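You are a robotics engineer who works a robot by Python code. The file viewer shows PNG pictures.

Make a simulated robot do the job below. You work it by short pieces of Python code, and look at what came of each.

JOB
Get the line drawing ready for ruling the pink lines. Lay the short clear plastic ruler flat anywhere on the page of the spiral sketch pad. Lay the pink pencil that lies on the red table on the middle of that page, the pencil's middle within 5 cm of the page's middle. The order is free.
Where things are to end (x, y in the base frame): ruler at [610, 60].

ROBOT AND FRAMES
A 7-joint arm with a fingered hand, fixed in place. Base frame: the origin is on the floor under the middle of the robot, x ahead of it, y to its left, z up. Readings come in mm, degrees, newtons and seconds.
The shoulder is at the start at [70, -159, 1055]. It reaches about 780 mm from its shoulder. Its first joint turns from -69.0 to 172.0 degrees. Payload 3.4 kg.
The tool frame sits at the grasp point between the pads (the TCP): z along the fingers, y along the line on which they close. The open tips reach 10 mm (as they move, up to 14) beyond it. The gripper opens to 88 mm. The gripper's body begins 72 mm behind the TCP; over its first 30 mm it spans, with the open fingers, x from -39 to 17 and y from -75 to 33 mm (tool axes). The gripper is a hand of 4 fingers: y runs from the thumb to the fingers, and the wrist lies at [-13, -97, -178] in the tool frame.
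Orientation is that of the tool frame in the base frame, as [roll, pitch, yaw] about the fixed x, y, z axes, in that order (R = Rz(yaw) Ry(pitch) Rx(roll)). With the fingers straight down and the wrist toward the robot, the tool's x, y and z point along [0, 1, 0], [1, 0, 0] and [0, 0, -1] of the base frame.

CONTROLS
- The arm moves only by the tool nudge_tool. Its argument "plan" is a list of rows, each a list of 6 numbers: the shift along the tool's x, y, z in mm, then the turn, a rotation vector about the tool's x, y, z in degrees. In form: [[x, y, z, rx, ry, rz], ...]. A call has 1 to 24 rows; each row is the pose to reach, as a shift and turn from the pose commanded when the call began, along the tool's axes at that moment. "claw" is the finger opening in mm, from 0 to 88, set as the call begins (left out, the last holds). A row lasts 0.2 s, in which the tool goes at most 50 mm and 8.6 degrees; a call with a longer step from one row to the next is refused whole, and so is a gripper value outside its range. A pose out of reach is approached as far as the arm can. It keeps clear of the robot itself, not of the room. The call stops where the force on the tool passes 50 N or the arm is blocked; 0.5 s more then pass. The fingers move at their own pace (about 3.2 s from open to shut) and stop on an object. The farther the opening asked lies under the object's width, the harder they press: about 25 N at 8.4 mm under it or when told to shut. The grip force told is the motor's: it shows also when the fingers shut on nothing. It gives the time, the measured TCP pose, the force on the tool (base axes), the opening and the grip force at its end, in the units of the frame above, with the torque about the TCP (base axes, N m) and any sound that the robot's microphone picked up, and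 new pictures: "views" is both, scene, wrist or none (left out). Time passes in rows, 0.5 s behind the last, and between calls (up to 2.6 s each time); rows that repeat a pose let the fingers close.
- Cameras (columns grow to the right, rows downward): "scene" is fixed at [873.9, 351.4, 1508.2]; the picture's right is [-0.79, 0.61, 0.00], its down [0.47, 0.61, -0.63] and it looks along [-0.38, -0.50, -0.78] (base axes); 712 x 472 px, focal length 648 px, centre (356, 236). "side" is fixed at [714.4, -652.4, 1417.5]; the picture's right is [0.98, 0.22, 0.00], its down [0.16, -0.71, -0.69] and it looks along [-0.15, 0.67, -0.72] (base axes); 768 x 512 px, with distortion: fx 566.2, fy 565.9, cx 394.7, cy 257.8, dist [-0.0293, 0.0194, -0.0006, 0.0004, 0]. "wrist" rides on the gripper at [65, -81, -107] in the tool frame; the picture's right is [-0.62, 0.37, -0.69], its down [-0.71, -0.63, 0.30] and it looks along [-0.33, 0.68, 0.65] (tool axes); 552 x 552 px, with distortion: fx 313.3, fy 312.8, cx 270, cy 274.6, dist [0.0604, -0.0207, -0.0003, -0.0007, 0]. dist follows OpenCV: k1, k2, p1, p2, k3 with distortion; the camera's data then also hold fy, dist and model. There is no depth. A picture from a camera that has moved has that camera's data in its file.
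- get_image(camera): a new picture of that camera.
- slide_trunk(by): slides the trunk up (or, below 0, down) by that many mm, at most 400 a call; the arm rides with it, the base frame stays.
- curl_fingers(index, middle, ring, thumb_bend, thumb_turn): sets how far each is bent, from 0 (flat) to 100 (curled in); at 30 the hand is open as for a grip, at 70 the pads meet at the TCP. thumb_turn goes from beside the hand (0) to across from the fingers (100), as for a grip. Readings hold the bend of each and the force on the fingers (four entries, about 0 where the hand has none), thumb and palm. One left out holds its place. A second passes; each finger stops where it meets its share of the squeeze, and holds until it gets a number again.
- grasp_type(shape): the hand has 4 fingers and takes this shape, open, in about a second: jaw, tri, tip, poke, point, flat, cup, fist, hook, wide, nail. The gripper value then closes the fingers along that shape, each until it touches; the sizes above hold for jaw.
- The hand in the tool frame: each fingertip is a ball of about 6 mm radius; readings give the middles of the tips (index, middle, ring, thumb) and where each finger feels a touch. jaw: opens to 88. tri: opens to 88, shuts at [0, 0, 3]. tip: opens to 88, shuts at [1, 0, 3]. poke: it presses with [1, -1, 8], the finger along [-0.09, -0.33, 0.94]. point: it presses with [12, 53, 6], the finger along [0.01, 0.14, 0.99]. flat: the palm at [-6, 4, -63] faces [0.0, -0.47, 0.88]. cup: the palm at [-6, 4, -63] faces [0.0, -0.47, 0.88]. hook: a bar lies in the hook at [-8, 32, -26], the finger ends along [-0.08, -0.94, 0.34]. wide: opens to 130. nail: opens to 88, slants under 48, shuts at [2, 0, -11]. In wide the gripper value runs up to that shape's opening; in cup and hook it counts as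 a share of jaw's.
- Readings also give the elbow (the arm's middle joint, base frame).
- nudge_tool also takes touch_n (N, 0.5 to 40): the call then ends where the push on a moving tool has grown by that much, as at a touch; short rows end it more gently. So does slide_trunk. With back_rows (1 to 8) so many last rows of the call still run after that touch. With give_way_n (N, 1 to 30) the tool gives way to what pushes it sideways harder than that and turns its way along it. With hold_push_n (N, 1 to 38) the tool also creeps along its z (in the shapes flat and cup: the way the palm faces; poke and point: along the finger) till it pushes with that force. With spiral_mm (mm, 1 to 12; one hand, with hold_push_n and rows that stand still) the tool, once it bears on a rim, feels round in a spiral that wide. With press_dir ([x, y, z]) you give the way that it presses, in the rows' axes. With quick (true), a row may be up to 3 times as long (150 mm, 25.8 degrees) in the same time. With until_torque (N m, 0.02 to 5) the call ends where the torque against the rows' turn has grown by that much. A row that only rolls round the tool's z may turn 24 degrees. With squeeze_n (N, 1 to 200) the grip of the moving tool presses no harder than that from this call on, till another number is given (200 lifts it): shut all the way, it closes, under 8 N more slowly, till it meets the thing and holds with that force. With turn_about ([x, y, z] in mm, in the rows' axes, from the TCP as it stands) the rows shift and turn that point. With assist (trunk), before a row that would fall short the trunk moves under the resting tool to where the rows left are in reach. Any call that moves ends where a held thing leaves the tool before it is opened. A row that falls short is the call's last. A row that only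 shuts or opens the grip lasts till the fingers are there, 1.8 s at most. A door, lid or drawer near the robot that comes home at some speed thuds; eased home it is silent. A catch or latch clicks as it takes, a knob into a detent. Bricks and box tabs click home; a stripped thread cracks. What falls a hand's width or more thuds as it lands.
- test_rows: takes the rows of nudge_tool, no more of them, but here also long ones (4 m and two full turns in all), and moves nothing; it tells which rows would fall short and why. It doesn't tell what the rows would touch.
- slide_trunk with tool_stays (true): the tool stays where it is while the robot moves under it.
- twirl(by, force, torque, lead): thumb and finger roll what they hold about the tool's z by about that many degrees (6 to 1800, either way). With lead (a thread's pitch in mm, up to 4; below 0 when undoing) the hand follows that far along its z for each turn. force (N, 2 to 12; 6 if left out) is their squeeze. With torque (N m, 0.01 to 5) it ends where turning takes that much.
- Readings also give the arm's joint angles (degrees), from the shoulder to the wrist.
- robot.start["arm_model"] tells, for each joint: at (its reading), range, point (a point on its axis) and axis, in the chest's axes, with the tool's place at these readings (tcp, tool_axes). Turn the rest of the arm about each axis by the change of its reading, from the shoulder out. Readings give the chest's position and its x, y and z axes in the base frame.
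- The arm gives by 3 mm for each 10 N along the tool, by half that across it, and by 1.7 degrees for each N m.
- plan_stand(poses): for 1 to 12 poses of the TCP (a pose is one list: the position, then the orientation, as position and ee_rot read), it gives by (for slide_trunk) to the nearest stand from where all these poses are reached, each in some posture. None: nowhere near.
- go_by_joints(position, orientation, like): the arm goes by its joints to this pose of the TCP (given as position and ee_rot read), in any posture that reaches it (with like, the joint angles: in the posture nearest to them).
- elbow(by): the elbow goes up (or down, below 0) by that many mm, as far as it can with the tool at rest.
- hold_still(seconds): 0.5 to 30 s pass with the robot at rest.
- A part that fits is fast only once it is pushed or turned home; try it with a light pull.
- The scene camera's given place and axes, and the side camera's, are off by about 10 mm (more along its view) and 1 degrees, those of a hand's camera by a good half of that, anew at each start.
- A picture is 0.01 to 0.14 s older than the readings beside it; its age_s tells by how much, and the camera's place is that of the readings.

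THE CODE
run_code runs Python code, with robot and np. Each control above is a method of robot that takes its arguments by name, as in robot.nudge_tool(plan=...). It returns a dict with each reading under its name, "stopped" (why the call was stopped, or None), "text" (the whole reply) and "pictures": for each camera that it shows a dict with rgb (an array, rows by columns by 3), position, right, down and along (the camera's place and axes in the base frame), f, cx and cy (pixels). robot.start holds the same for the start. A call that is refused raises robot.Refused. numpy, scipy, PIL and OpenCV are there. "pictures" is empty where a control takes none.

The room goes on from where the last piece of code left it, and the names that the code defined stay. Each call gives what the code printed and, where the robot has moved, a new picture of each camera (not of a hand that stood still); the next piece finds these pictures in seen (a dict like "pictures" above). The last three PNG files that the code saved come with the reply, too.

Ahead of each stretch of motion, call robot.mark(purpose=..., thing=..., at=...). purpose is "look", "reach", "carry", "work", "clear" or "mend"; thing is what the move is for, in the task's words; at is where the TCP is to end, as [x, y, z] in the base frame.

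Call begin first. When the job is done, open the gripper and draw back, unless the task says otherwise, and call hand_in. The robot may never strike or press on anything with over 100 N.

Request:
begin()

```text
The code runs in /workdir/runs/start0.
t: 0.0
position: [544.3, 69.7, 1010.9]
ee_rot: [-179.8, -0.1, 90.0]
wrist_force: [0.5, 0.1, 0.4]
moment: [-0.04, -0.03, 0.0]
grip_width: 87.7
grasp_force: 0.1
shape: jaw
bend: [30.0, 30.0, 30.0, 30.0, 97.0]
finger forces: [0.0, 0.1, 0.1, 0.0, 0.0, 0.0]
fingertips: [[5.1, 49.1, 2.8], [-8.6, 50.0, 2.7], [-22.7, 50.0, 0.0], [0.2, -49.9, 0.8]]
joint angles: [140.4, 4.8, 49.9, 86.9, 109.3, 53.2, -109.3]
elbow: [264.2, -161.1, 1259.0]
trunk travel left (down, up): [-677.0, 163.0]
chest position: [0.8, 0.2, 1054.2]
chest axes: [[1.0, 0.0, -0.0007], [0.0, 1.0, 0.0005], [0.0007, -0.0005, 1.0]]
at 0 s; pictures: scene, wrist, side
```

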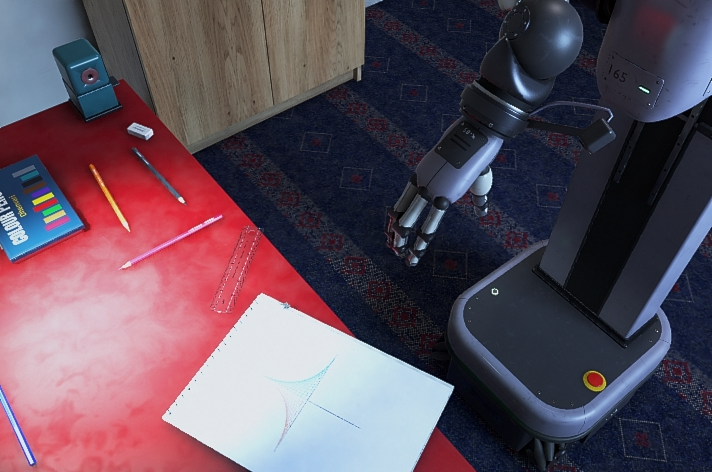

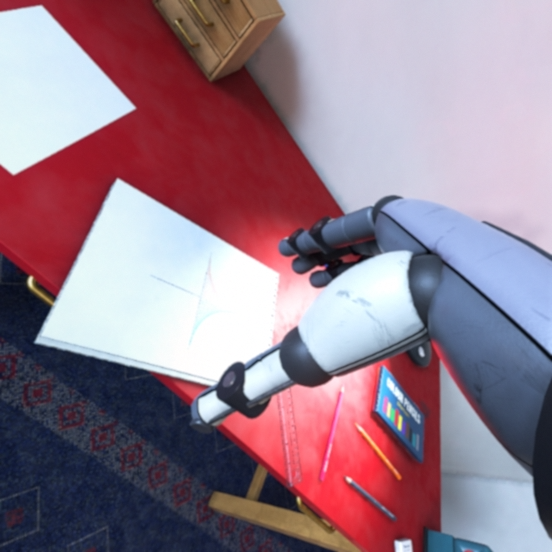

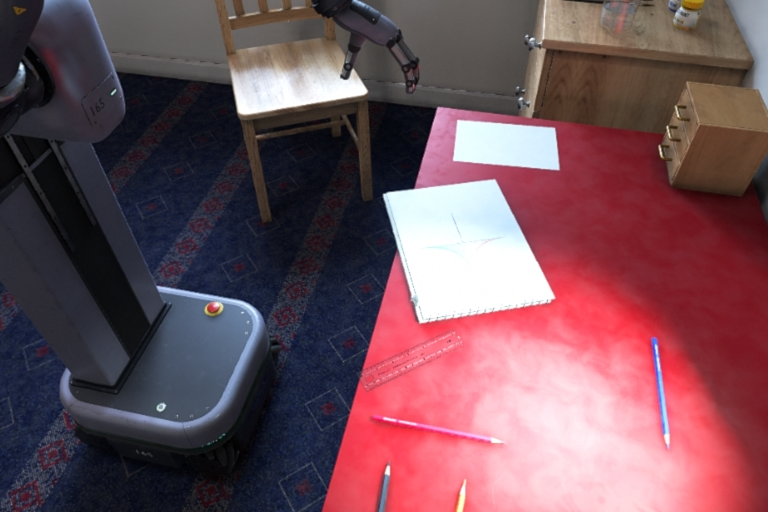

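```python
import cv2, json
from PIL import Image
S=robot.start
print(S.keys())
print(S['text'])
print(S['arm_model'])
P0=S['pictures']
for k,v in P0.items():
    print(k,{a:b for a,b in v.items() if a!='rgb'})
def crop(pic,box,sc,name):
    im=pic['rgb'] if isinstance(pic,dict) else pic
    x0,y0,x1,y1=box
    c=cv2.resize(np.ascontiguousarray(im[y0:y1,x0:x1]),None,fx=sc,fy=sc,interpolation=cv2.INTER_CUBIC)
    Image.fromarray(c).save(name)
crop(P0['scene'],(100,190,300,340),6,'a.png')
crop(P0['side'],(340,290,560,470),5,'b.png')
crop(P0['wrist'],(240,360,420,540),6,'c.png')
```

```text
dict_keys(['stopped', 'text', 't', 'position', 'ee_rot', 'wrist_force', 'moment', 'grip_width', 'grasp_force', 'shape', 'bend', 'finger forces', 'fingertips', 'joint angles', 'elbow', 'trunk travel left (down, up)', 'chest position', 'chest axes', 'pictures', 'arm_model'])
t: 0.0
position: [544.3, 69.7, 1010.9]
ee_rot: [-179.8, -0.1, 90.0]
wrist_force: [0.5, 0.1, 0.4]
moment: [-0.04, -0.03, 0.0]
grip_width: 87.7
grasp_force: 0.1
shape: jaw
bend: [30.0, 30.0, 30.0, 30.0, 97.0]
finger forces: [0.0, 0.1, 0.1, 0.0, 0.0, 0.0]
fingertips: [[5.1, 49.1, 2.8], [-8.6, 50.0, 2.7], [-22.7, 50.0, 0.0], [0.2, -49.9, 0.8]]
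joint angles: [140.4, 4.8, 49.9, 86.9, 109.3, 53.2, -109.3]
elbow: [264.2, -161.1, 1259.0]
trunk travel left (down, up): [-677.0, 163.0]
chest position: [0.8, 0.2, 1054.2]
chest axes: [[1.0, 0.0, -0.0007], [0.0, 1.0, 0.0005], [0.0007, -0.0005, 1.0]]
{'at': [140.44, 4.79, 49.92, 86.86, 109.33, 53.23, -109.29], 'range': [[-66.0, 170.0], [-23.0, 147.0], [-147.0, 147.0], [2.0, 144.0], [-164.0, 164.0], [-115.0, 115.0], [-172.0, 172.0]], 'point': [[69.3, -91.6, 0.4], [69.3, -158.3, 0.4], [122.5, -165.2, 64.9], [262.0, -159.7, 205.1], [332.7, -92.5, 197.8], [446.2, 57.9, 134.6], [479.3, 57.9, 90.7]], 'axis': [[0.0, -1.0, 0.0005], [0.7714, -0.0003, -0.6364], [0.6342, -0.083, 0.7687], [-0.5561, 0.6418, 0.5281], [0.5711, 0.7567, -0.3183], [-0.7538, 0.33, -0.5681], [0.6021, 0.0009, -0.7984]], 'slides': [False, False, False, False, False, False, False], 'tcp': [543.1, 70.7, -43.2], 'tool_axes': [[-0.0009, 1.0, 0.0005], [1.0, 0.0009, 0.0004], [0.0004, 0.0005, -1.0]]}
scene {'position': array([ 873.9,  351.4, 1508.2]), 'right': array([-0.7932,  0.609 ,  0.    ]), 'down': array([ 0.472 ,  0.6148, -0.6318]), 'along': array([-0.3847, -0.5011, -0.7752]), 'f': 648.4, 'cx': 356.0, 'cy': 236.0, 'age_s': 0.035}
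wrist {'position': array([ 463.2,  135.5, 1117.6]), 'right': array([ 0.3687, -0.6206,  0.6921]), 'down': array([-0.6294, -0.7145, -0.3054]), 'along': array([ 0.6841, -0.323 , -0.654 ]), 'f': 313.3, 'cx': 270.0, 'cy': 274.6, 'fy': 312.8, 'dist': array([ 0.0604, -0.0207, -0.0003, -0.0007,  0.    ]), 'model': 'radial', 'age_s': 0.042}
side {'position': array([ 714.4, -652.4, 1417.5]), 'right': array([0.9761, 0.2174, 0.    ]), 'down': array([ 0.1571, -0.7054, -0.6912]), 'along': array([-0.1503,  0.6747, -0.7227]), 'f': 566.2, 'cx': 394.7, 'cy': 257.8, 'fy': 565.9, 'dist': array([-0.0293,  0.0194, -0.0006,  0.0004,  0.    ]), 'model': 'radial', 'age_s': 0.074}
at 0 s; pictures: a.png, b.png, c.png
```

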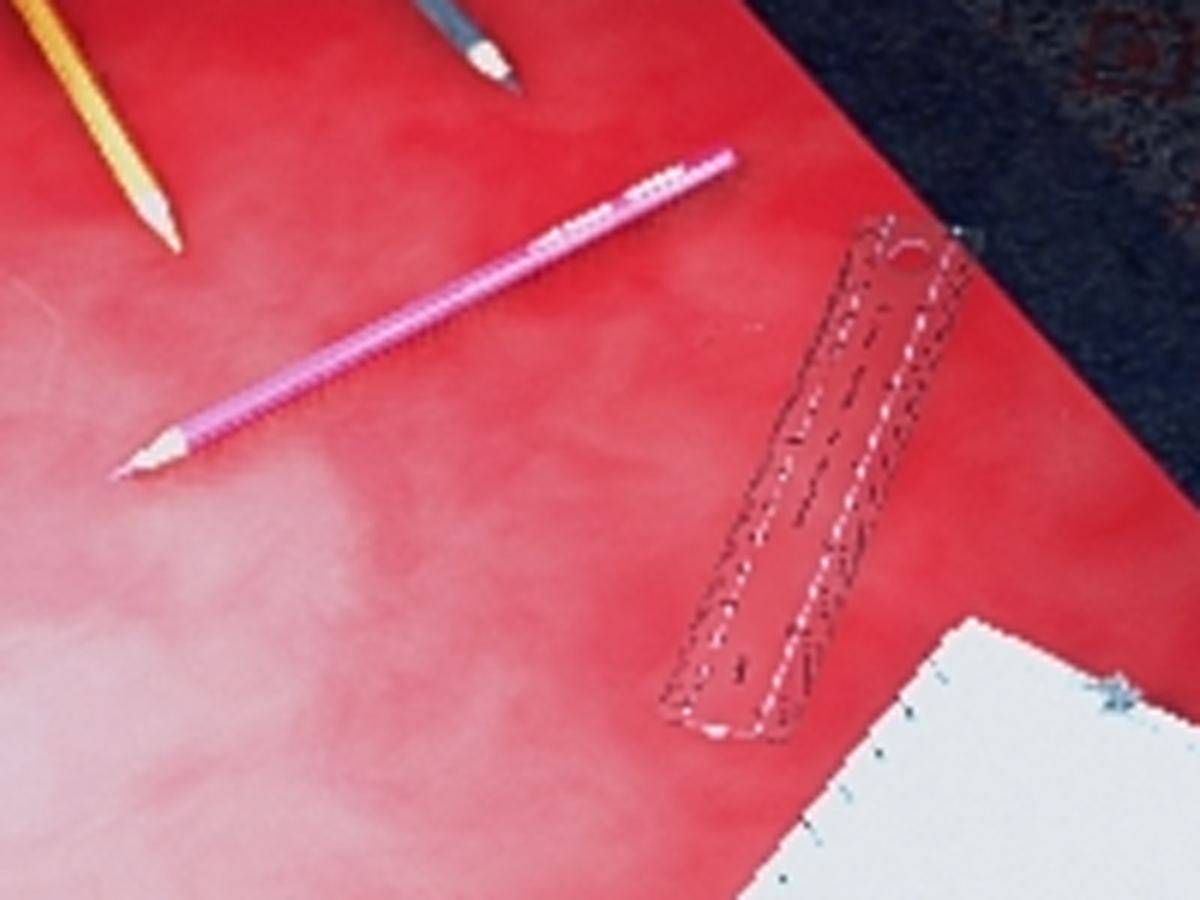

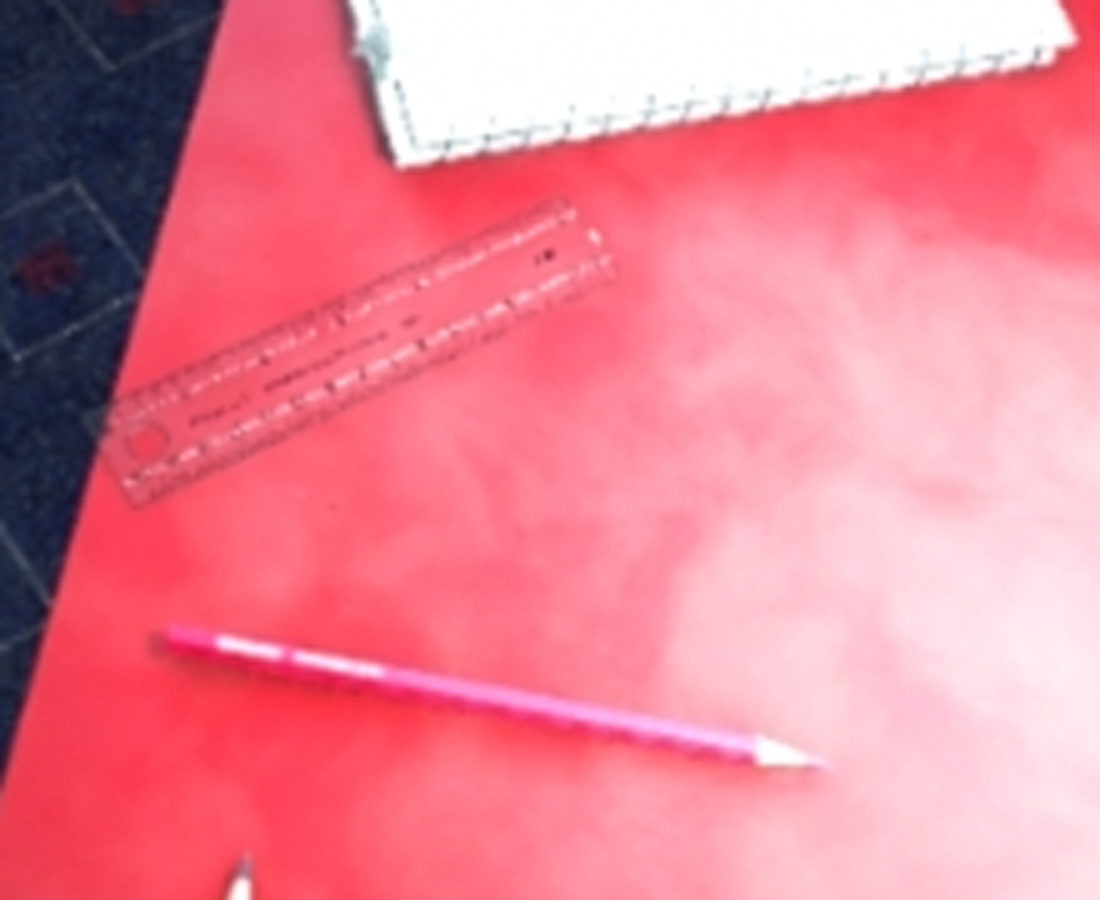

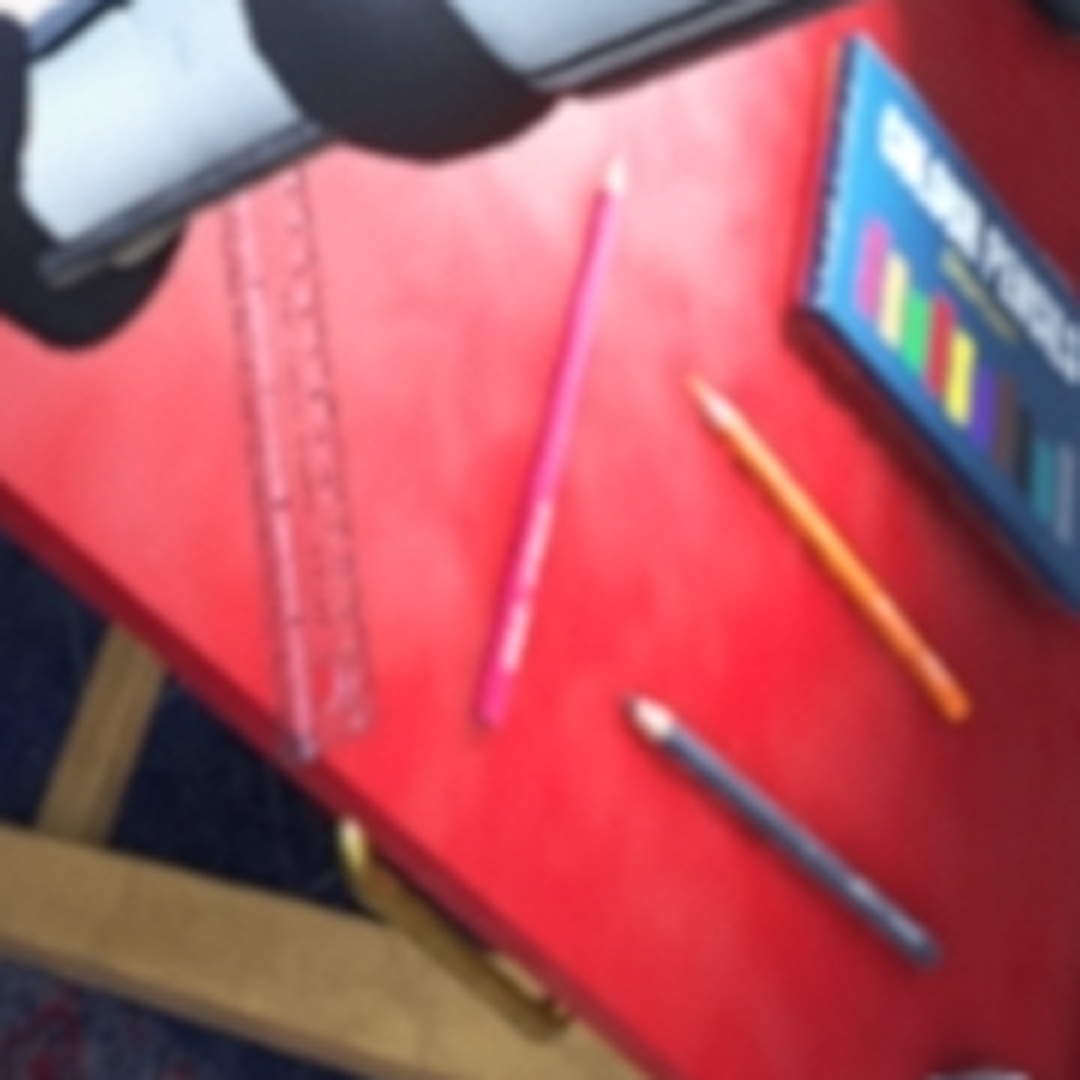

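```python
def avg(cam,n=6):
    ims=[];p=None
    for i in range(n):
        r=robot.get_image(camera=cam); p=r['pictures'][cam]; ims.append(p['rgb'].astype(float))
    p=dict(p); p['rgb']=np.clip(np.mean(ims,0),0,255).astype(np.uint8); return p
A0={c:avg(c,4) for c in ['scene','side','wrist']}
crop(A0['scene'],(140,270,480,472),4,'a.png')
crop(A0['side'],(360,100,600,340),5,'b.png')
crop(A0['wrist'],(0,150,320,450),4,'c.png')
```

```text
at 0 s; pictures: a.png, b.png, c.png
```

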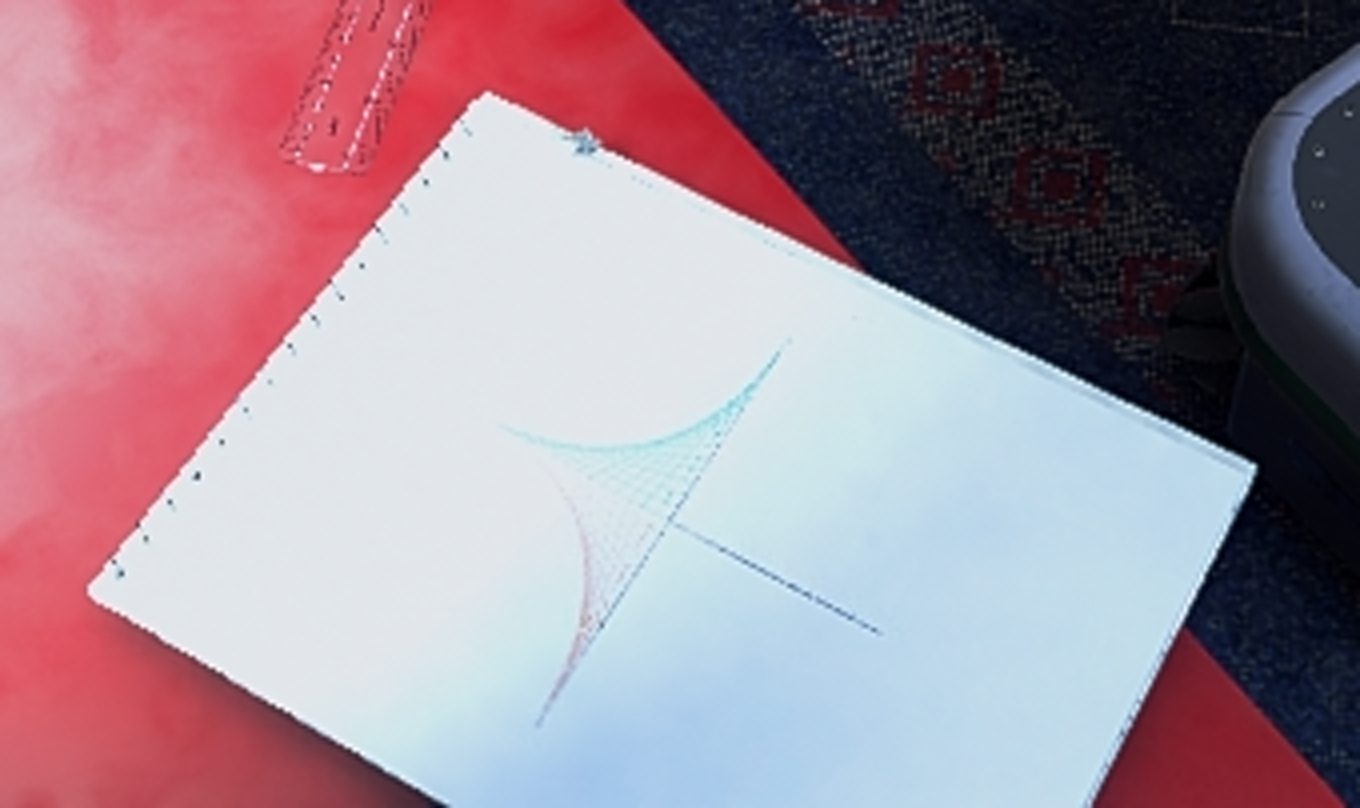

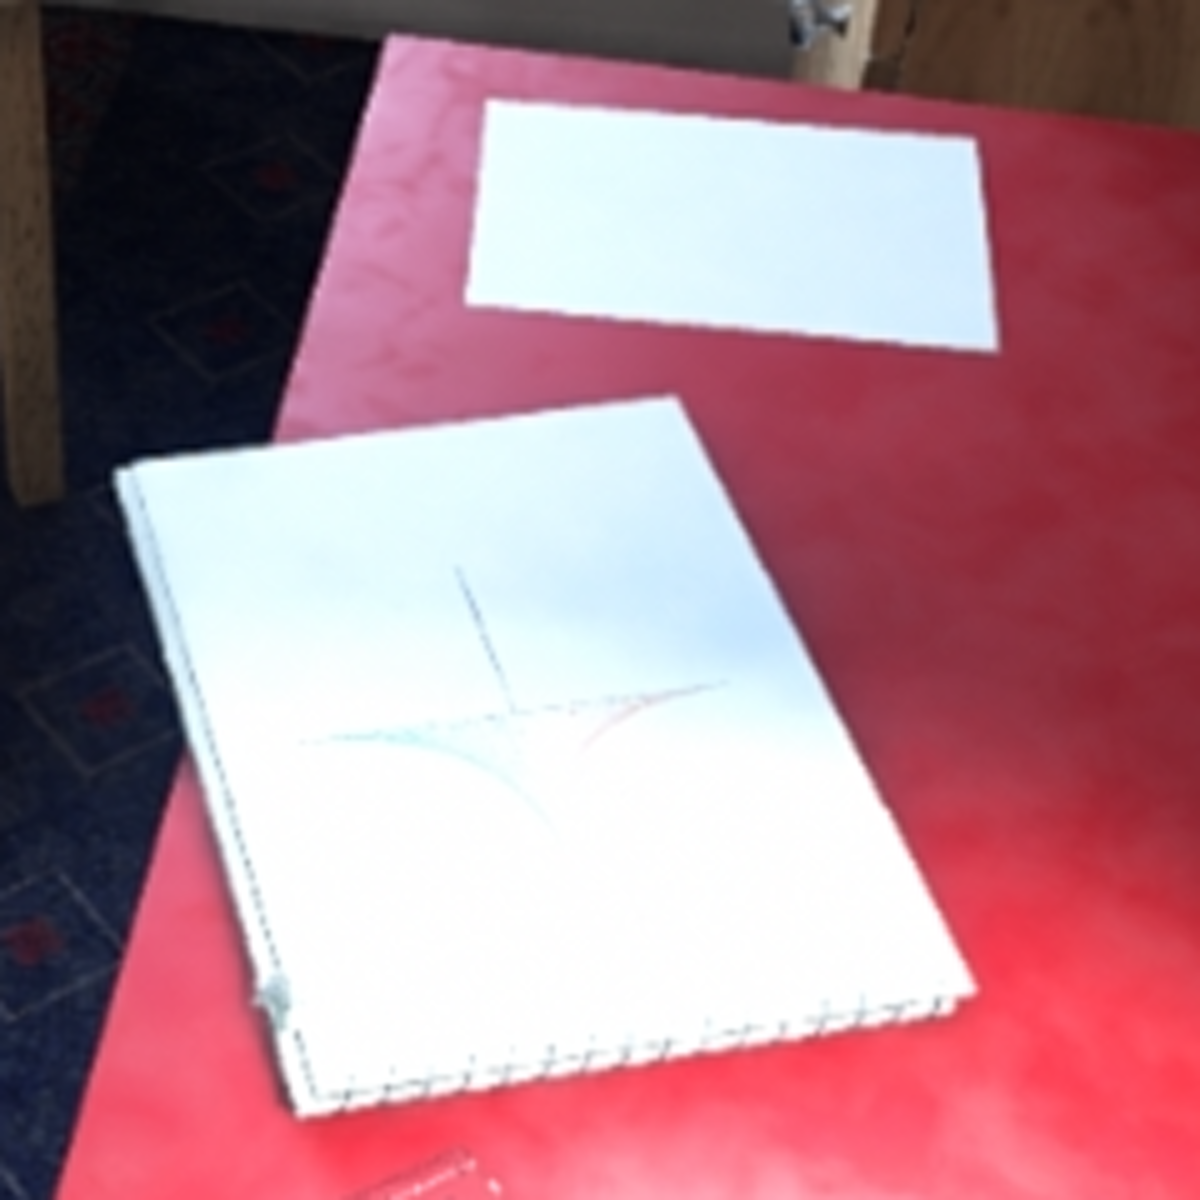

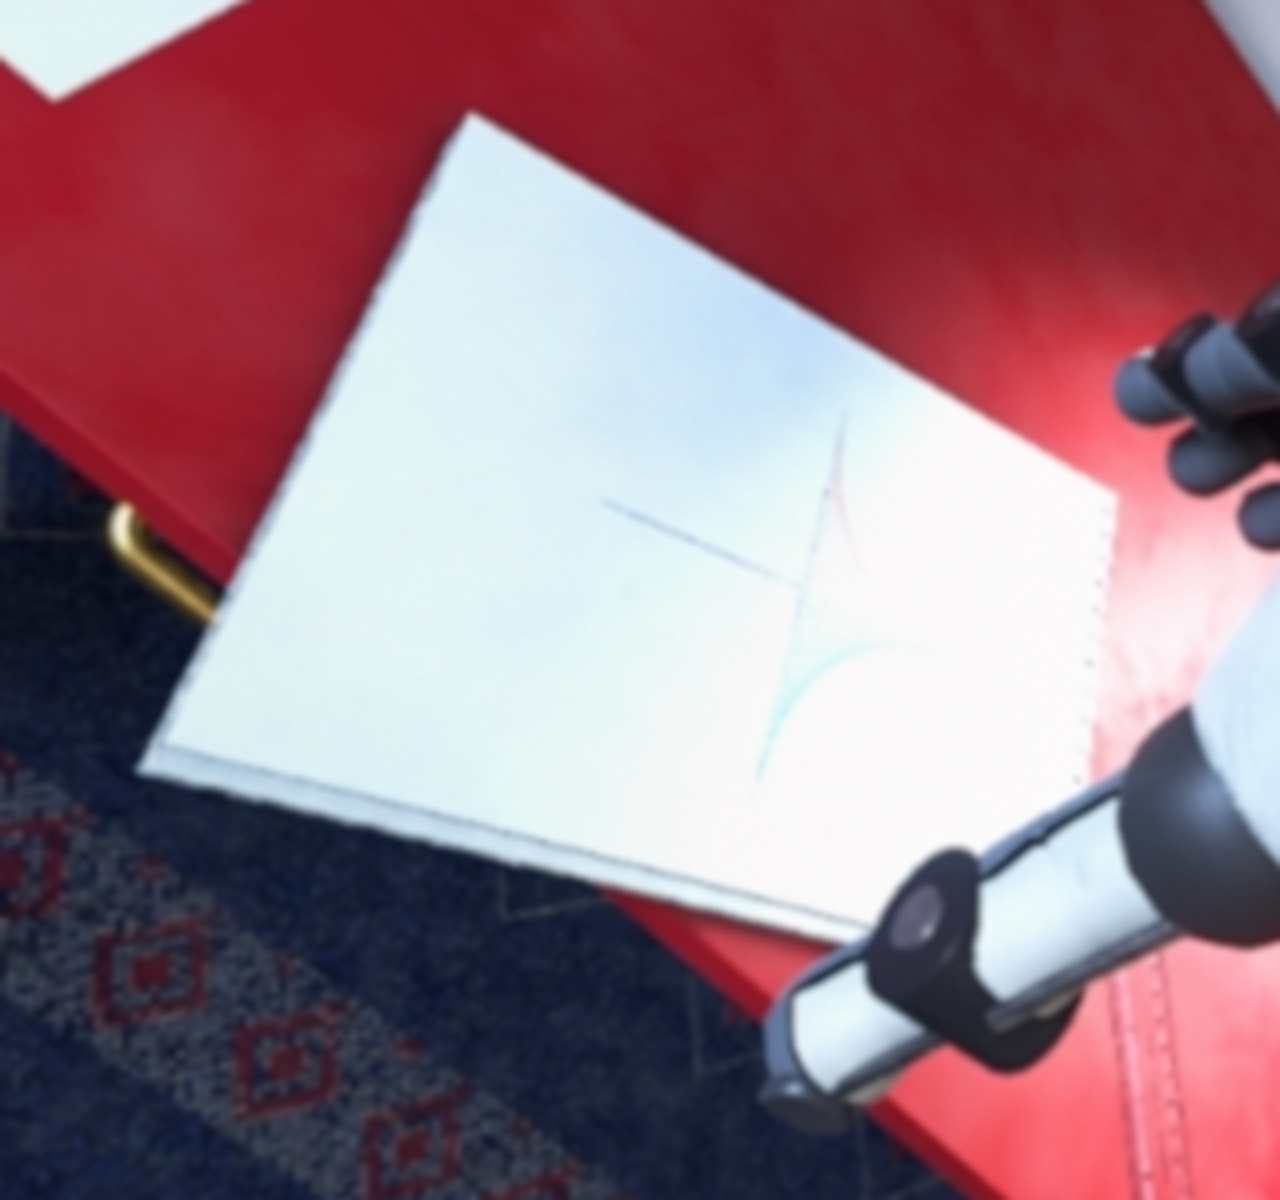

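```python
def cropg(pic,box,sc,name,g=0.6):
    im=(255*(pic['rgb']/255.)**g).astype(np.uint8); crop(im,box,sc,name)
cropg(A0['scene'],(370,150,510,280),8,'a.png')
cropg(A0['side'],(320,0,440,110),9,'b.png')
cropg(A0['wrist'],(170,190,400,450),4,'c.png')
```

```text
at 0 s; pictures: a.png, b.png, c.png
```

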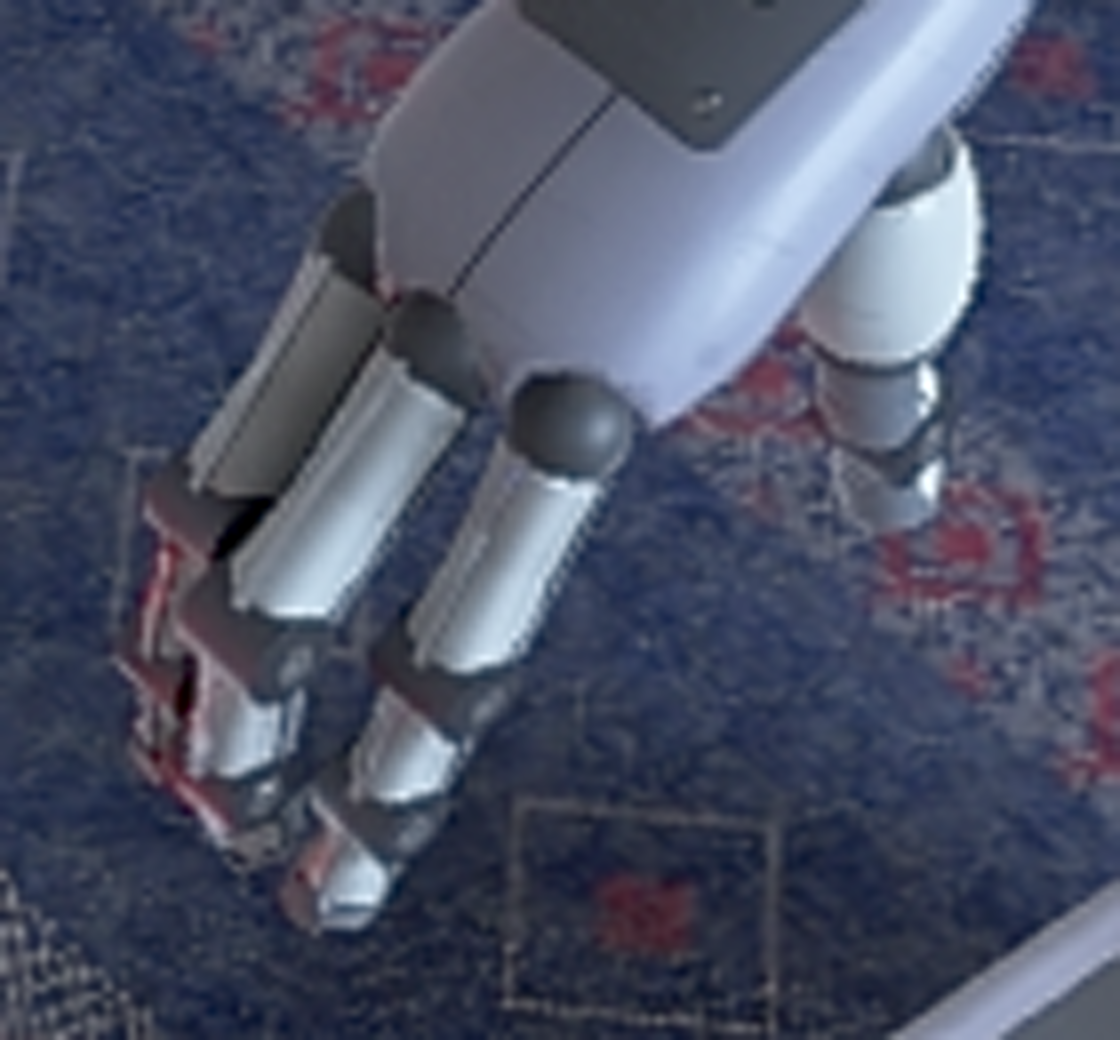

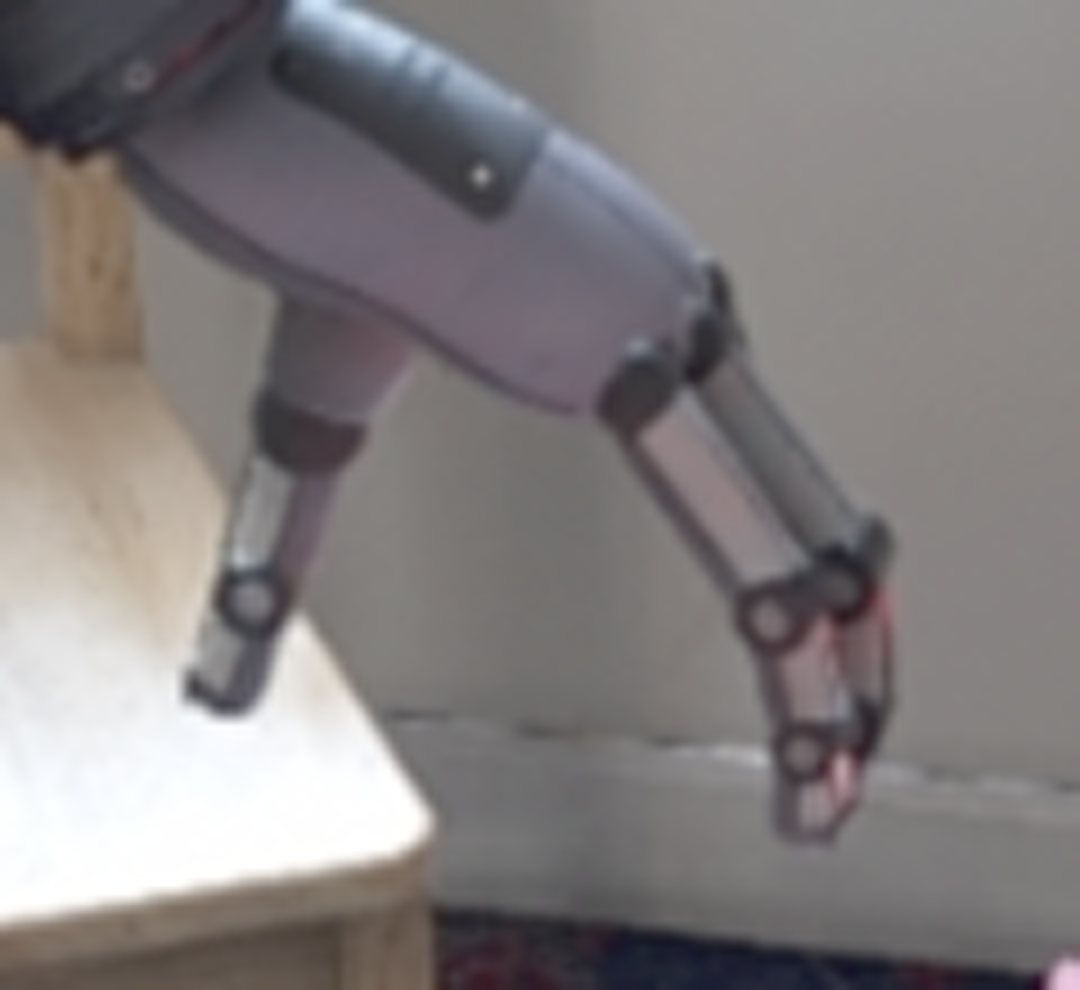

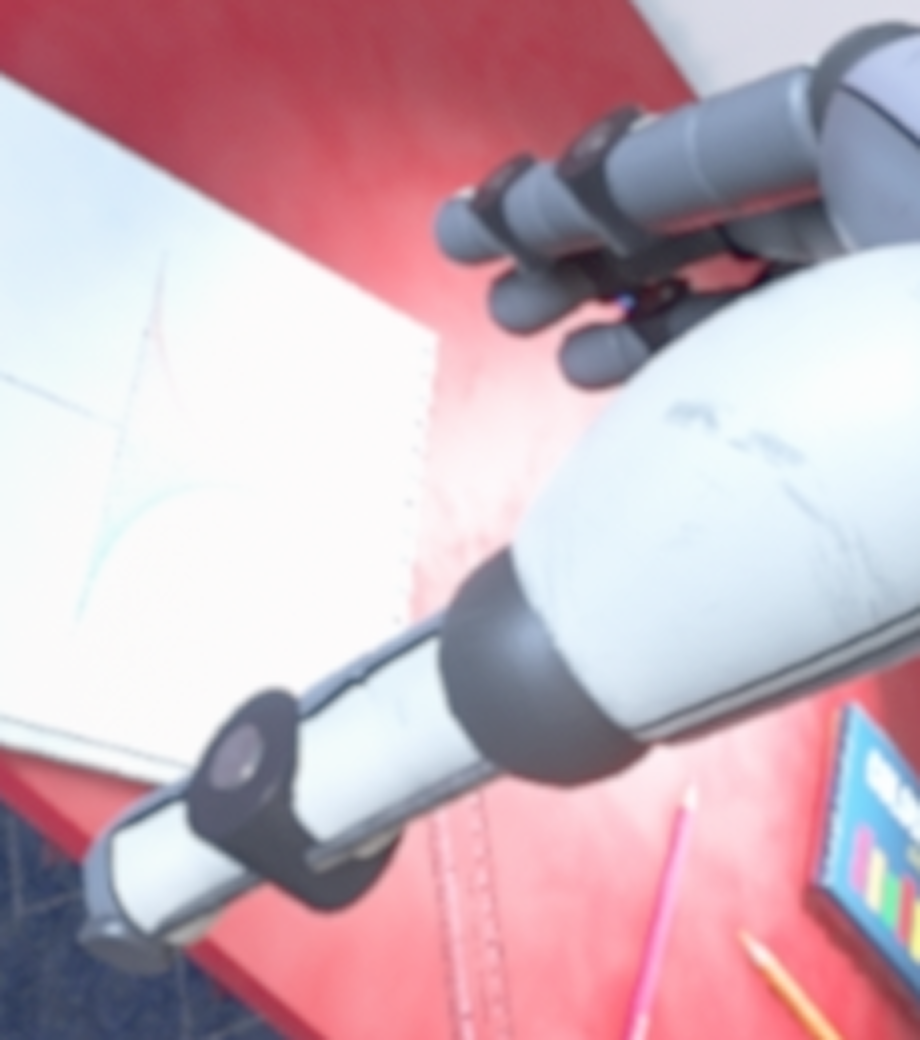

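```python
from scipy.spatial.transform import Rotation as Rot
from scipy.optimize import least_squares
def Rm(e): return Rot.from_euler('xyz',e,degrees=True).as_matrix()
def camR(p):
    M=np.array([p['right'],p['down'],p['along']]).T
    u,s,vt=np.linalg.svd(M); return u@vt
def pose(p,c=None):
    R=camR(p);t=np.array(p['position'],float)
    if c is not None:
        t=t+R@c[:3]; R=R@Rot.from_rotvec(np.radians(c[3:])).as_matrix()
    return R,t
def Kd(p):
    return np.array([[p['f'],0,p['cx']],[0,p.get('fy',p['f']),p['cy']],[0,0,1.]]), np.array(p.get('dist',np.zeros(5)),float)
def proj(p,X,c=None):
    R,t=pose(p,c);K,d=Kd(p)
    Y=(np.atleast_2d(X)-t)@R
    x=Y[:,0]/Y[:,2];y=Y[:,1]/Y[:,2];r2=x*x+y*y
    k=1+d[0]*r2+d[1]*r2**2+d[4]*r2**3
    xd=x*k+2*d[2]*x*y+d[3]*(r2+2*x*x); yd=y*k+d[2]*(r2+2*y*y)+2*d[3]*x*y
    return np.c_[K[0,0]*xd+K[0,2],K[1,1]*yd+K[1,2]].squeeze()
def ray(p,uv,c=None):
    R,t=pose(p,c);K,d=Kd(p)
    n=cv2.undistortPoints(np.array(uv,float).reshape(1,1,2),K,d).ravel()
    v=R@np.array([n[0],n[1],1]);return t,v/np.linalg.norm(v)
def onz(p,uv,z,c=None):
    t,v=ray(p,uv,c);return t+v*(z-t[2])/v[2]
def tri(rs):
    A=np.zeros((3,3));b=np.zeros(3)
    for t,v in rs:
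        M=np.eye(3)-np.outer(v,v);A+=M;b+=M@t
    return np.linalg.solve(A,b)
def px(x0,y0,sc):
    return lambda X,Y:(x0+(X+.5)/sc-.5,y0+(Y+.5)/sc-.5)
a1=px(100,190,6);b1=px(340,290,5);c1=px(240,360,6)
a2=px(140,270,4);b2=px(360,100,5);c2=px(0,150,4)
a3=px(370,150,8);b3=px(320,0,9);c3=px(170,190,4)
V={'scene':(A0['scene'],'scene'),'side':(A0['side'],'side'),'w0':(A0['wrist'],'wrist')}
obs={
'ptip':{'scene':a1(108,479),'side':b1(831,766),'w0':c1(622,150)},
'pend':{'scene':a1(736,156),'side':b1(165,634),'w0':c1(489,722)},
'otip':{'scene':a1(182,255),'w0':c1(690,378)},
'gtip':{'scene':a1(521,93),'side':b1(247,855),'w0':c1(624,700)},
'r1':{'scene':a1(865,213),'side':b1(135,510),'w0':c1(373,728)},
'r2':{'scene':a1(985,234),'side':b1(84,414),'w0':c1(287,762)},
'r3':{'scene':a1(785,744),'side':b1(566,197)},
'r4':{'scene':a1(655,719),'side':b1(621,280)},
'dc':{'scene':a2(671,521),'side':b2(513,712),'w0':c2(803,588)},
'd1':{'scene':a2(882,634),'side':b2(457,565),'w0':c2(600,499)},
'd2':{'scene':a2(537,728),'side':b2(728,682),'w0':c2(845,410)},
'd3':{'scene':a2(791,339),'side':b2(298,743),'w0':c2(756,790)},
'k1':{'side':b2(678,396),'w0':c2(470,110)},
'k2':{'scene':a2(86,592),'side':b2(976,992),'w0':c2(1118,495)},
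'k3':{'side':b2(131,463),'w0':c2(160,742)},
's1':{'side':b2(466,303),'w0':c2(54,102)},
's2':{'side':b2(999,352),'w0':(136,107.5)},
}
def tipsW(r): return np.array(r['position'])+np.array(r['fingertips'])@Rm(r['ee_rot']).T
T0=tipsW(S)
known=[('scene',T0[0],a3(335,890),1.5),('side',T0[3],b3(232,682),1.2),('side',T0[2],b3(808,812),1.2),
('w0',T0[0],c3(468,231),1),('w0',T0[1],c3(521,301),1),('w0',T0[2],c3(591,357),1),('w0',T0[3],c3(140,912),3)]
for v,X,uv,s in known: print(v,proj(V[v][0],X),uv)
for k,o in obs.items():
    X=tri([ray(V[v][0],uv) for v,uv in o.items()])
    print(k,X.round(1),[np.round(proj(V[v][0],X)-uv,1) for v,uv in o.items()])
hts={'ptip':('t',3.5),'pend':('t',3.5),'otip':('t',3.5),'gtip':('t',3.5),'r1':('t',1),'r2':('t',1),'r3':('t',1),'r4':('t',1),'s1':('t',0.3),'s2':('t',0.3),
 'dc':('p',0),'d1':('p',0),'d2':('p',0),'d3':('p',0),'k1':('p',0),'k2':('p',0),'k3':('p',0)}
cams=['scene','side','wrist']
def BA(zt=None,verbose=True):
    ks=list(obs)
    X0=[tri([ray(V[v][0],uv) for v,uv in obs[k].items()]) for k in ks]
    x0=np.r_[np.zeros(18),750,760,np.ravel(X0)]
    def f(x):
        C={c:x[6*i:6*i+6] for i,c in enumerate(cams)}
        r=[]
        for c in cams:
            s=np.array([6,6,10,.6,.6,.6])*(0.55 if c=='wrist' else 1)
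            r+=list(C[c]/s)
        X=x[20:].reshape(-1,3)
        for k,Xk in zip(ks,X):
            for v,uv in obs[k].items():
                r+=list((proj(V[v][0],Xk,C[V[v][1]])-uv)/0.7)
            if k in hts: r.append((Xk[2]-hts[k][1]-x[18 if hts[k][0]=='t' else 19])/0.5)
        for v,Xk,uv,s in known: r+=list((proj(V[v][0],Xk,C[V[v][1]])-uv)/s)
        if zt is not None: r.append((x[18]-zt)/0.7)
        return np.array(r)
    s=least_squares(f,x0,loss='soft_l1')
    x=s.x;C={c:x[6*i:6*i+6] for i,c in enumerate(cams)}
    sd=np.sqrt(np.diag(np.linalg.inv(s.jac.T@s.jac)))
    L=dict(zip(ks,x[20:].reshape(-1,3)))
    if verbose:
        print('cost',s.cost,'zt',x[18:20],sd[18:20]);print({c:v.round(2) for c,v in C.items()})
        for i,k in enumerate(ks): print(k,L[k].round(1),sd[20+3*i:23+3*i].round(1),[np.round(proj(V[v][0],L[k],C[V[v][1]])-uv,1).tolist() for v,uv in obs[k].items()])
        for v,X,uv,s_ in known: print(v,np.round(proj(V[v][0],X,C[V[v][1]])-uv,1))
    return C,L,x[18],x[19]
C,L,zt,zp=BA()
```

```text
scene [411.26218453 249.87904851] (411.4375, 260.8125)
side [354.72442554  75.83582203] (345.3333333333333, 75.33333333333333)
side [419.82492672  91.3350328 ] (409.3333333333333, 89.77777777777777)
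w0 [286.96428841 265.79049915] (286.625, 247.375)
w0 [301.53348013 281.55638672] (299.875, 264.875)
w0 [318.77584509 296.86419403] (317.375, 278.875)
w0 [207.53466336 443.98925131] (204.625, 417.625)
ptip [ 797.2 -305.8  744.6] [array([ 6.9, -4.7]), array([13.4,  1. ]), array([-1.9,  2.5])]
pend [ 625.2 -307.2  744.1] [array([ 4. , -4.8]), array([12.8,  1.5]), array([-2.3,  5.6])]
otip [ 762.6 -364.5  741.8] [array([-0.3, -1.7]), array([-1.2, -0.9])]
gtip [ 658.3 -360.8  743.4] [array([ 4.7, -4.5]), array([12.7,  1.8]), array([-1.7,  4. ])]
r1 [ 607.2 -272.1  740. ] [array([ 4.4, -4.4]), array([11.8,  1.9]), array([-1.8,  5.4])]
r2 [ 586.8 -246.5  741. ] [array([ 4.2, -4.5]), array([12.1,  1.9]), array([-2. ,  6.6])]
r3 [ 702.  -143.3  735.9] [array([ 8.4, -4.7]), array([8.5, 3. ])]
r4 [ 722.3 -168.3  734.8] [array([ 8.7, -4.6]), array([8.9, 3.1])]
dc [696.7  32.4 753.8] [array([ 5.8, -6.9]), array([11.4, -0.4]), array([-4.6,  5.6])]
d1 [667.3 101.  753.9] [array([ 5.2, -7.3]), array([10.7, -0.4]), array([-5.9,  6.1])]
d2 [765.2  62.6 754.9] [array([ 6.7, -7.7]), array([11.1, -0.9]), array([-4.4,  4.2])]
d3 [630.    3.  752.8] [array([ 4.4, -6.1]), array([11.9, -0.2]), array([-5.5,  8.1])]
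k1 [723.4 203.7 768.9] [array([ 5. , -4.4]), array([-3.1,  9.6])]
k2 [851.  -56.1 754.2] [array([ 7.8, -6.8]), array([12.4, -1.3]), array([-3.3,  3.3])]
k3 [538.7 125.6 761.7] [array([ 7.6, -2.4]), array([-8. , 15.9])]
s1 [638.6 251.9 762. ] [array([ 5.2, -4. ]), array([-4.3, 12.1])]
s2 [838.5 267.4 761.9] [array([ 3.9, -4.6]), array([-2.1,  8.2])]
cost 14.940780790405428 zt [745.28589387 756.09967646] [3.06824675 2.90770368]
{'scene': array([-1.9 , -3.3 , 12.55,  0.6 ,  0.28,  0.19]), 'side': array([ 1.81, -2.94, -3.6 , -0.36,  0.92,  0.11]), 'wrist': array([ 0.84,  9.71, -0.96, -0.25, -0.06, -0.42])}
ptip [ 794.4 -312.2  748.8] [3.2 4.1 3.1] [[0.6, 0.1], [-0.0, 0.4], [0.3, -0.6]]
pend [ 622.9 -311.3  748.9] [2.3 3.9 3.1] [[-0.4, -0.1], [0.3, -0.1], [-0.8, 0.5]]
otip [ 750.  -367.5  748.8] [3.2 4.7 3.1] [[0.1, -0.1], [0.1, -0.1]]
gtip [ 655.6 -364.9  748.8] [2.6 4.4 3.1] [[-0.0, -0.2], [-0.2, 0.0], [-0.1, -0.4]]
r1 [ 605.4 -276.1  746.1] [2.1 3.6 3.1] [[0.0, -0.1], [-0.3, -0.2], [0.6, -0.3]]
r2 [ 585.3 -250.5  746.3] [2.  3.4 3.1] [[0.1, 0.3], [0.2, 0.1], [0.1, 0.2]]
r3 [ 704.8 -149.1  746.3] [2.2 2.7 3.1] [[-0.1, 0.2], [-0.2, 0.1]]
r4 [ 724.6 -174.1  746.2] [2.4 2.9 3.1] [[-0.1, -0.3], [0.1, -0.3]]
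dc [696.5  24.4 756.1] [1.8 1.5 2.9] [[0.1, 0.0], [0.2, -0.0], [0.0, 0.1]]
d1 [667.6  92.8 756.1] [1.6 1.4 2.9] [[0.0, 0.0], [-0.1, -0.1], [0.1, -0.0]]
d2 [765.1  53.8 756.1] [2.3 1.6 2.9] [[0.1, 0.1], [-0.1, 0.1], [0.1, 0.0]]
d3 [630.   -4.1 756.2] [1.7 1.7 2.9] [[-0.5, 0.1], [0.9, -0.4], [-0.6, 1.2]]
k1 [735.4 204.1 756.1] [2.4 2.2 2.9] [[-0.2, 0.0], [0.1, -0.1]]
k2 [849.8 -65.2 756.1] [3.2 2.4 2.9] [[0.1, 0.1], [0.2, -0.1], [0.1, 0.3]]
k3 [544.5 122.2 756.1] [1.3 1.3 2.9] [[0.1, -0.1], [0.0, 0.1]]
s1 [649.  255.7 745.6] [2.  2.5 3.1] [[-0.3, 0.6], [0.0, -0.2]]
s2 [856.1 271.6 745.7] [3.5 3.1 3.1] [[0.1, 0.2], [-0.2, 0.0]]
scene [-0.2 -0.6]
side [-1.2 -0.8]
side [-0.2  0.6]
w0 [-0.7  0.4]
w0 [ 0.5 -0.8]
w0 [0.  0.8]
w0 [ 0.8 -5. ]
at 0 s; pictures: none, as the robot has not moved
```

```python
def Rtool(yang,lean=0):
    a=np.radians(yang);y=np.array([np.cos(a),np.sin(a),0]);z=np.array([0,0,-1.]);x=np.cross(y,z)
    return np.c_[x,y,z]@Rot.from_rotvec([0,np.radians(lean),0]).as_matrix()
def eul(R): return Rot.from_matrix(R).as_euler('xyz',degrees=True)
def ps(lst):
    r=robot.plan_stand(poses=[list(map(float,p))+list(map(float,eul(R))) for p,R in lst]);return r['text']
W=np.array([-13,-97,-178.])
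print(ps([([655,-212,748],Rtool(-49.6))]))
print(ps([([610,60,760],Rtool(23))]))
for x in [709,695,680,660,640]:
  for ya in [-90,-80]:
    for lean in [0,10,15,20,25]:
        R=Rtool(ya,lean);p=np.array([x,-312,745]);w=p+R@W
        print(x,ya,lean,w.round(),round(np.hypot(w[0]-70,w[1]+159)),ps([(p,R)])[:110].replace('\n',' '))
# table edge
for uv in [a1(740,0),a1(1200,520),a2(1185,630),a2(1345,805)]: print(onz(A0['scene'],uv,zt,C['scene']))
```

```text
by: -100.0
by: -100.0
709 -90 0 [ 696. -215.  923.] 628 by: None
709 -90 10 [ 665. -215.  918.] 598 by: None
709 -90 15 [ 650. -215.  914.] 583 by: None
709 -90 20 [ 636. -215.  908.] 569 by: None
709 -90 25 [ 622. -215.  901.] 555 by: None
709 -80 0 [ 679. -219.  923.] 612 by: None
709 -80 10 [ 649. -224.  918.] 583 by: None
709 -80 15 [ 634. -227.  914.] 568 by: None
709 -80 20 [ 620. -229.  908.] 555 by: None
709 -80 25 [ 606. -232.  901.] 541 by: -100.0
695 -90 0 [ 682. -215.  923.] 615 by: None
695 -90 10 [ 651. -215.  918.] 584 by: None
695 -90 15 [ 636. -215.  914.] 569 by: None
695 -90 20 [ 622. -215.  908.] 555 by: None
695 -90 25 [ 608. -215.  901.] 541 by: -100.0
695 -80 0 [ 665. -219.  923.] 598 by: None
695 -80 10 [ 635. -224.  918.] 569 by: None
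695 -80 15 [ 620. -227.  914.] 555 by: None
695 -80 20 [ 606. -229.  908.] 541 by: -100.0
695 -80 25 [ 592. -232.  901.] 527 by: -100.0
680 -90 0 [ 667. -215.  923.] 600 by: None
680 -90 10 [ 636. -215.  918.] 569 by: None
680 -90 15 [ 621. -215.  914.] 554 by: None
680 -90 20 [ 607. -215.  908.] 540 by: -100.0
680 -90 25 [ 593. -215.  901.] 526 by: -100.0
680 -80 0 [ 650. -219.  923.] 583 by: None
680 -80 10 [ 620. -224.  918.] 554 by: None
680 -80 15 [ 605. -227.  914.] 540 by: -100.0
680 -80 20 [ 591. -229.  908.] 526 by: -100.0
680 -80 25 [ 577. -232.  901.] 513 by: -100.0
660 -90 0 [ 647. -215.  923.] 580 by: None
660 -90 10 [ 616. -215.  918.] 549 by: None
660 -90 15 [ 601. -215.  914.] 534 by: -100.0
660 -90 20 [ 587. -215.  908.] 520 by: -100.0
660 -90 25 [ 573. -215.  901.] 506 by: -100.0
660 -80 0 [ 630. -219.  923.] 564 by: None
660 -80 10 [ 600. -224.  918.] 534 by: -100.0
660 -80 15 [ 585. -227.  914.] 520 by: -100.0
660 -80 20 [ 571. -229.  908.] 506 by: -100.0
660 -80 25 [ 557. -232.  901.] 493 by: -100.0
640 -90 0 [ 627. -215.  923.] 560 by: None
640 -90 10 [ 596. -215.  918.] 529 by: -100.0
640 -90 15 [ 581. -215.  914.] 514 by: -100.0
640 -90 20 [ 567. -215.  908.] 500 by: -100.0
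640 -90 25 [ 553. -215.  901.] 486 by: -100.0
640 -80 0 [ 610. -219.  923.] 544 by: -100.0
640 -80 10 [ 580. -224.  918.] 514 by: -100.0
640 -80 15 [ 565. -227.  914.] 500 by: -100.0
640 -80 20 [ 551. -229.  908.] 486 by: -100.0
640 -80 25 [ 537. -232.  901.] 473 by: -100.0
[ 592.03956577 -361.99688654  745.28589387]
[ 592.79769832 -144.05437361  745.28589387]
[591.07674726 144.74280237 745.28589387]
[590.23250756 212.78380822 745.28589387]
at 0 s; pictures: scene, wrist, side
```

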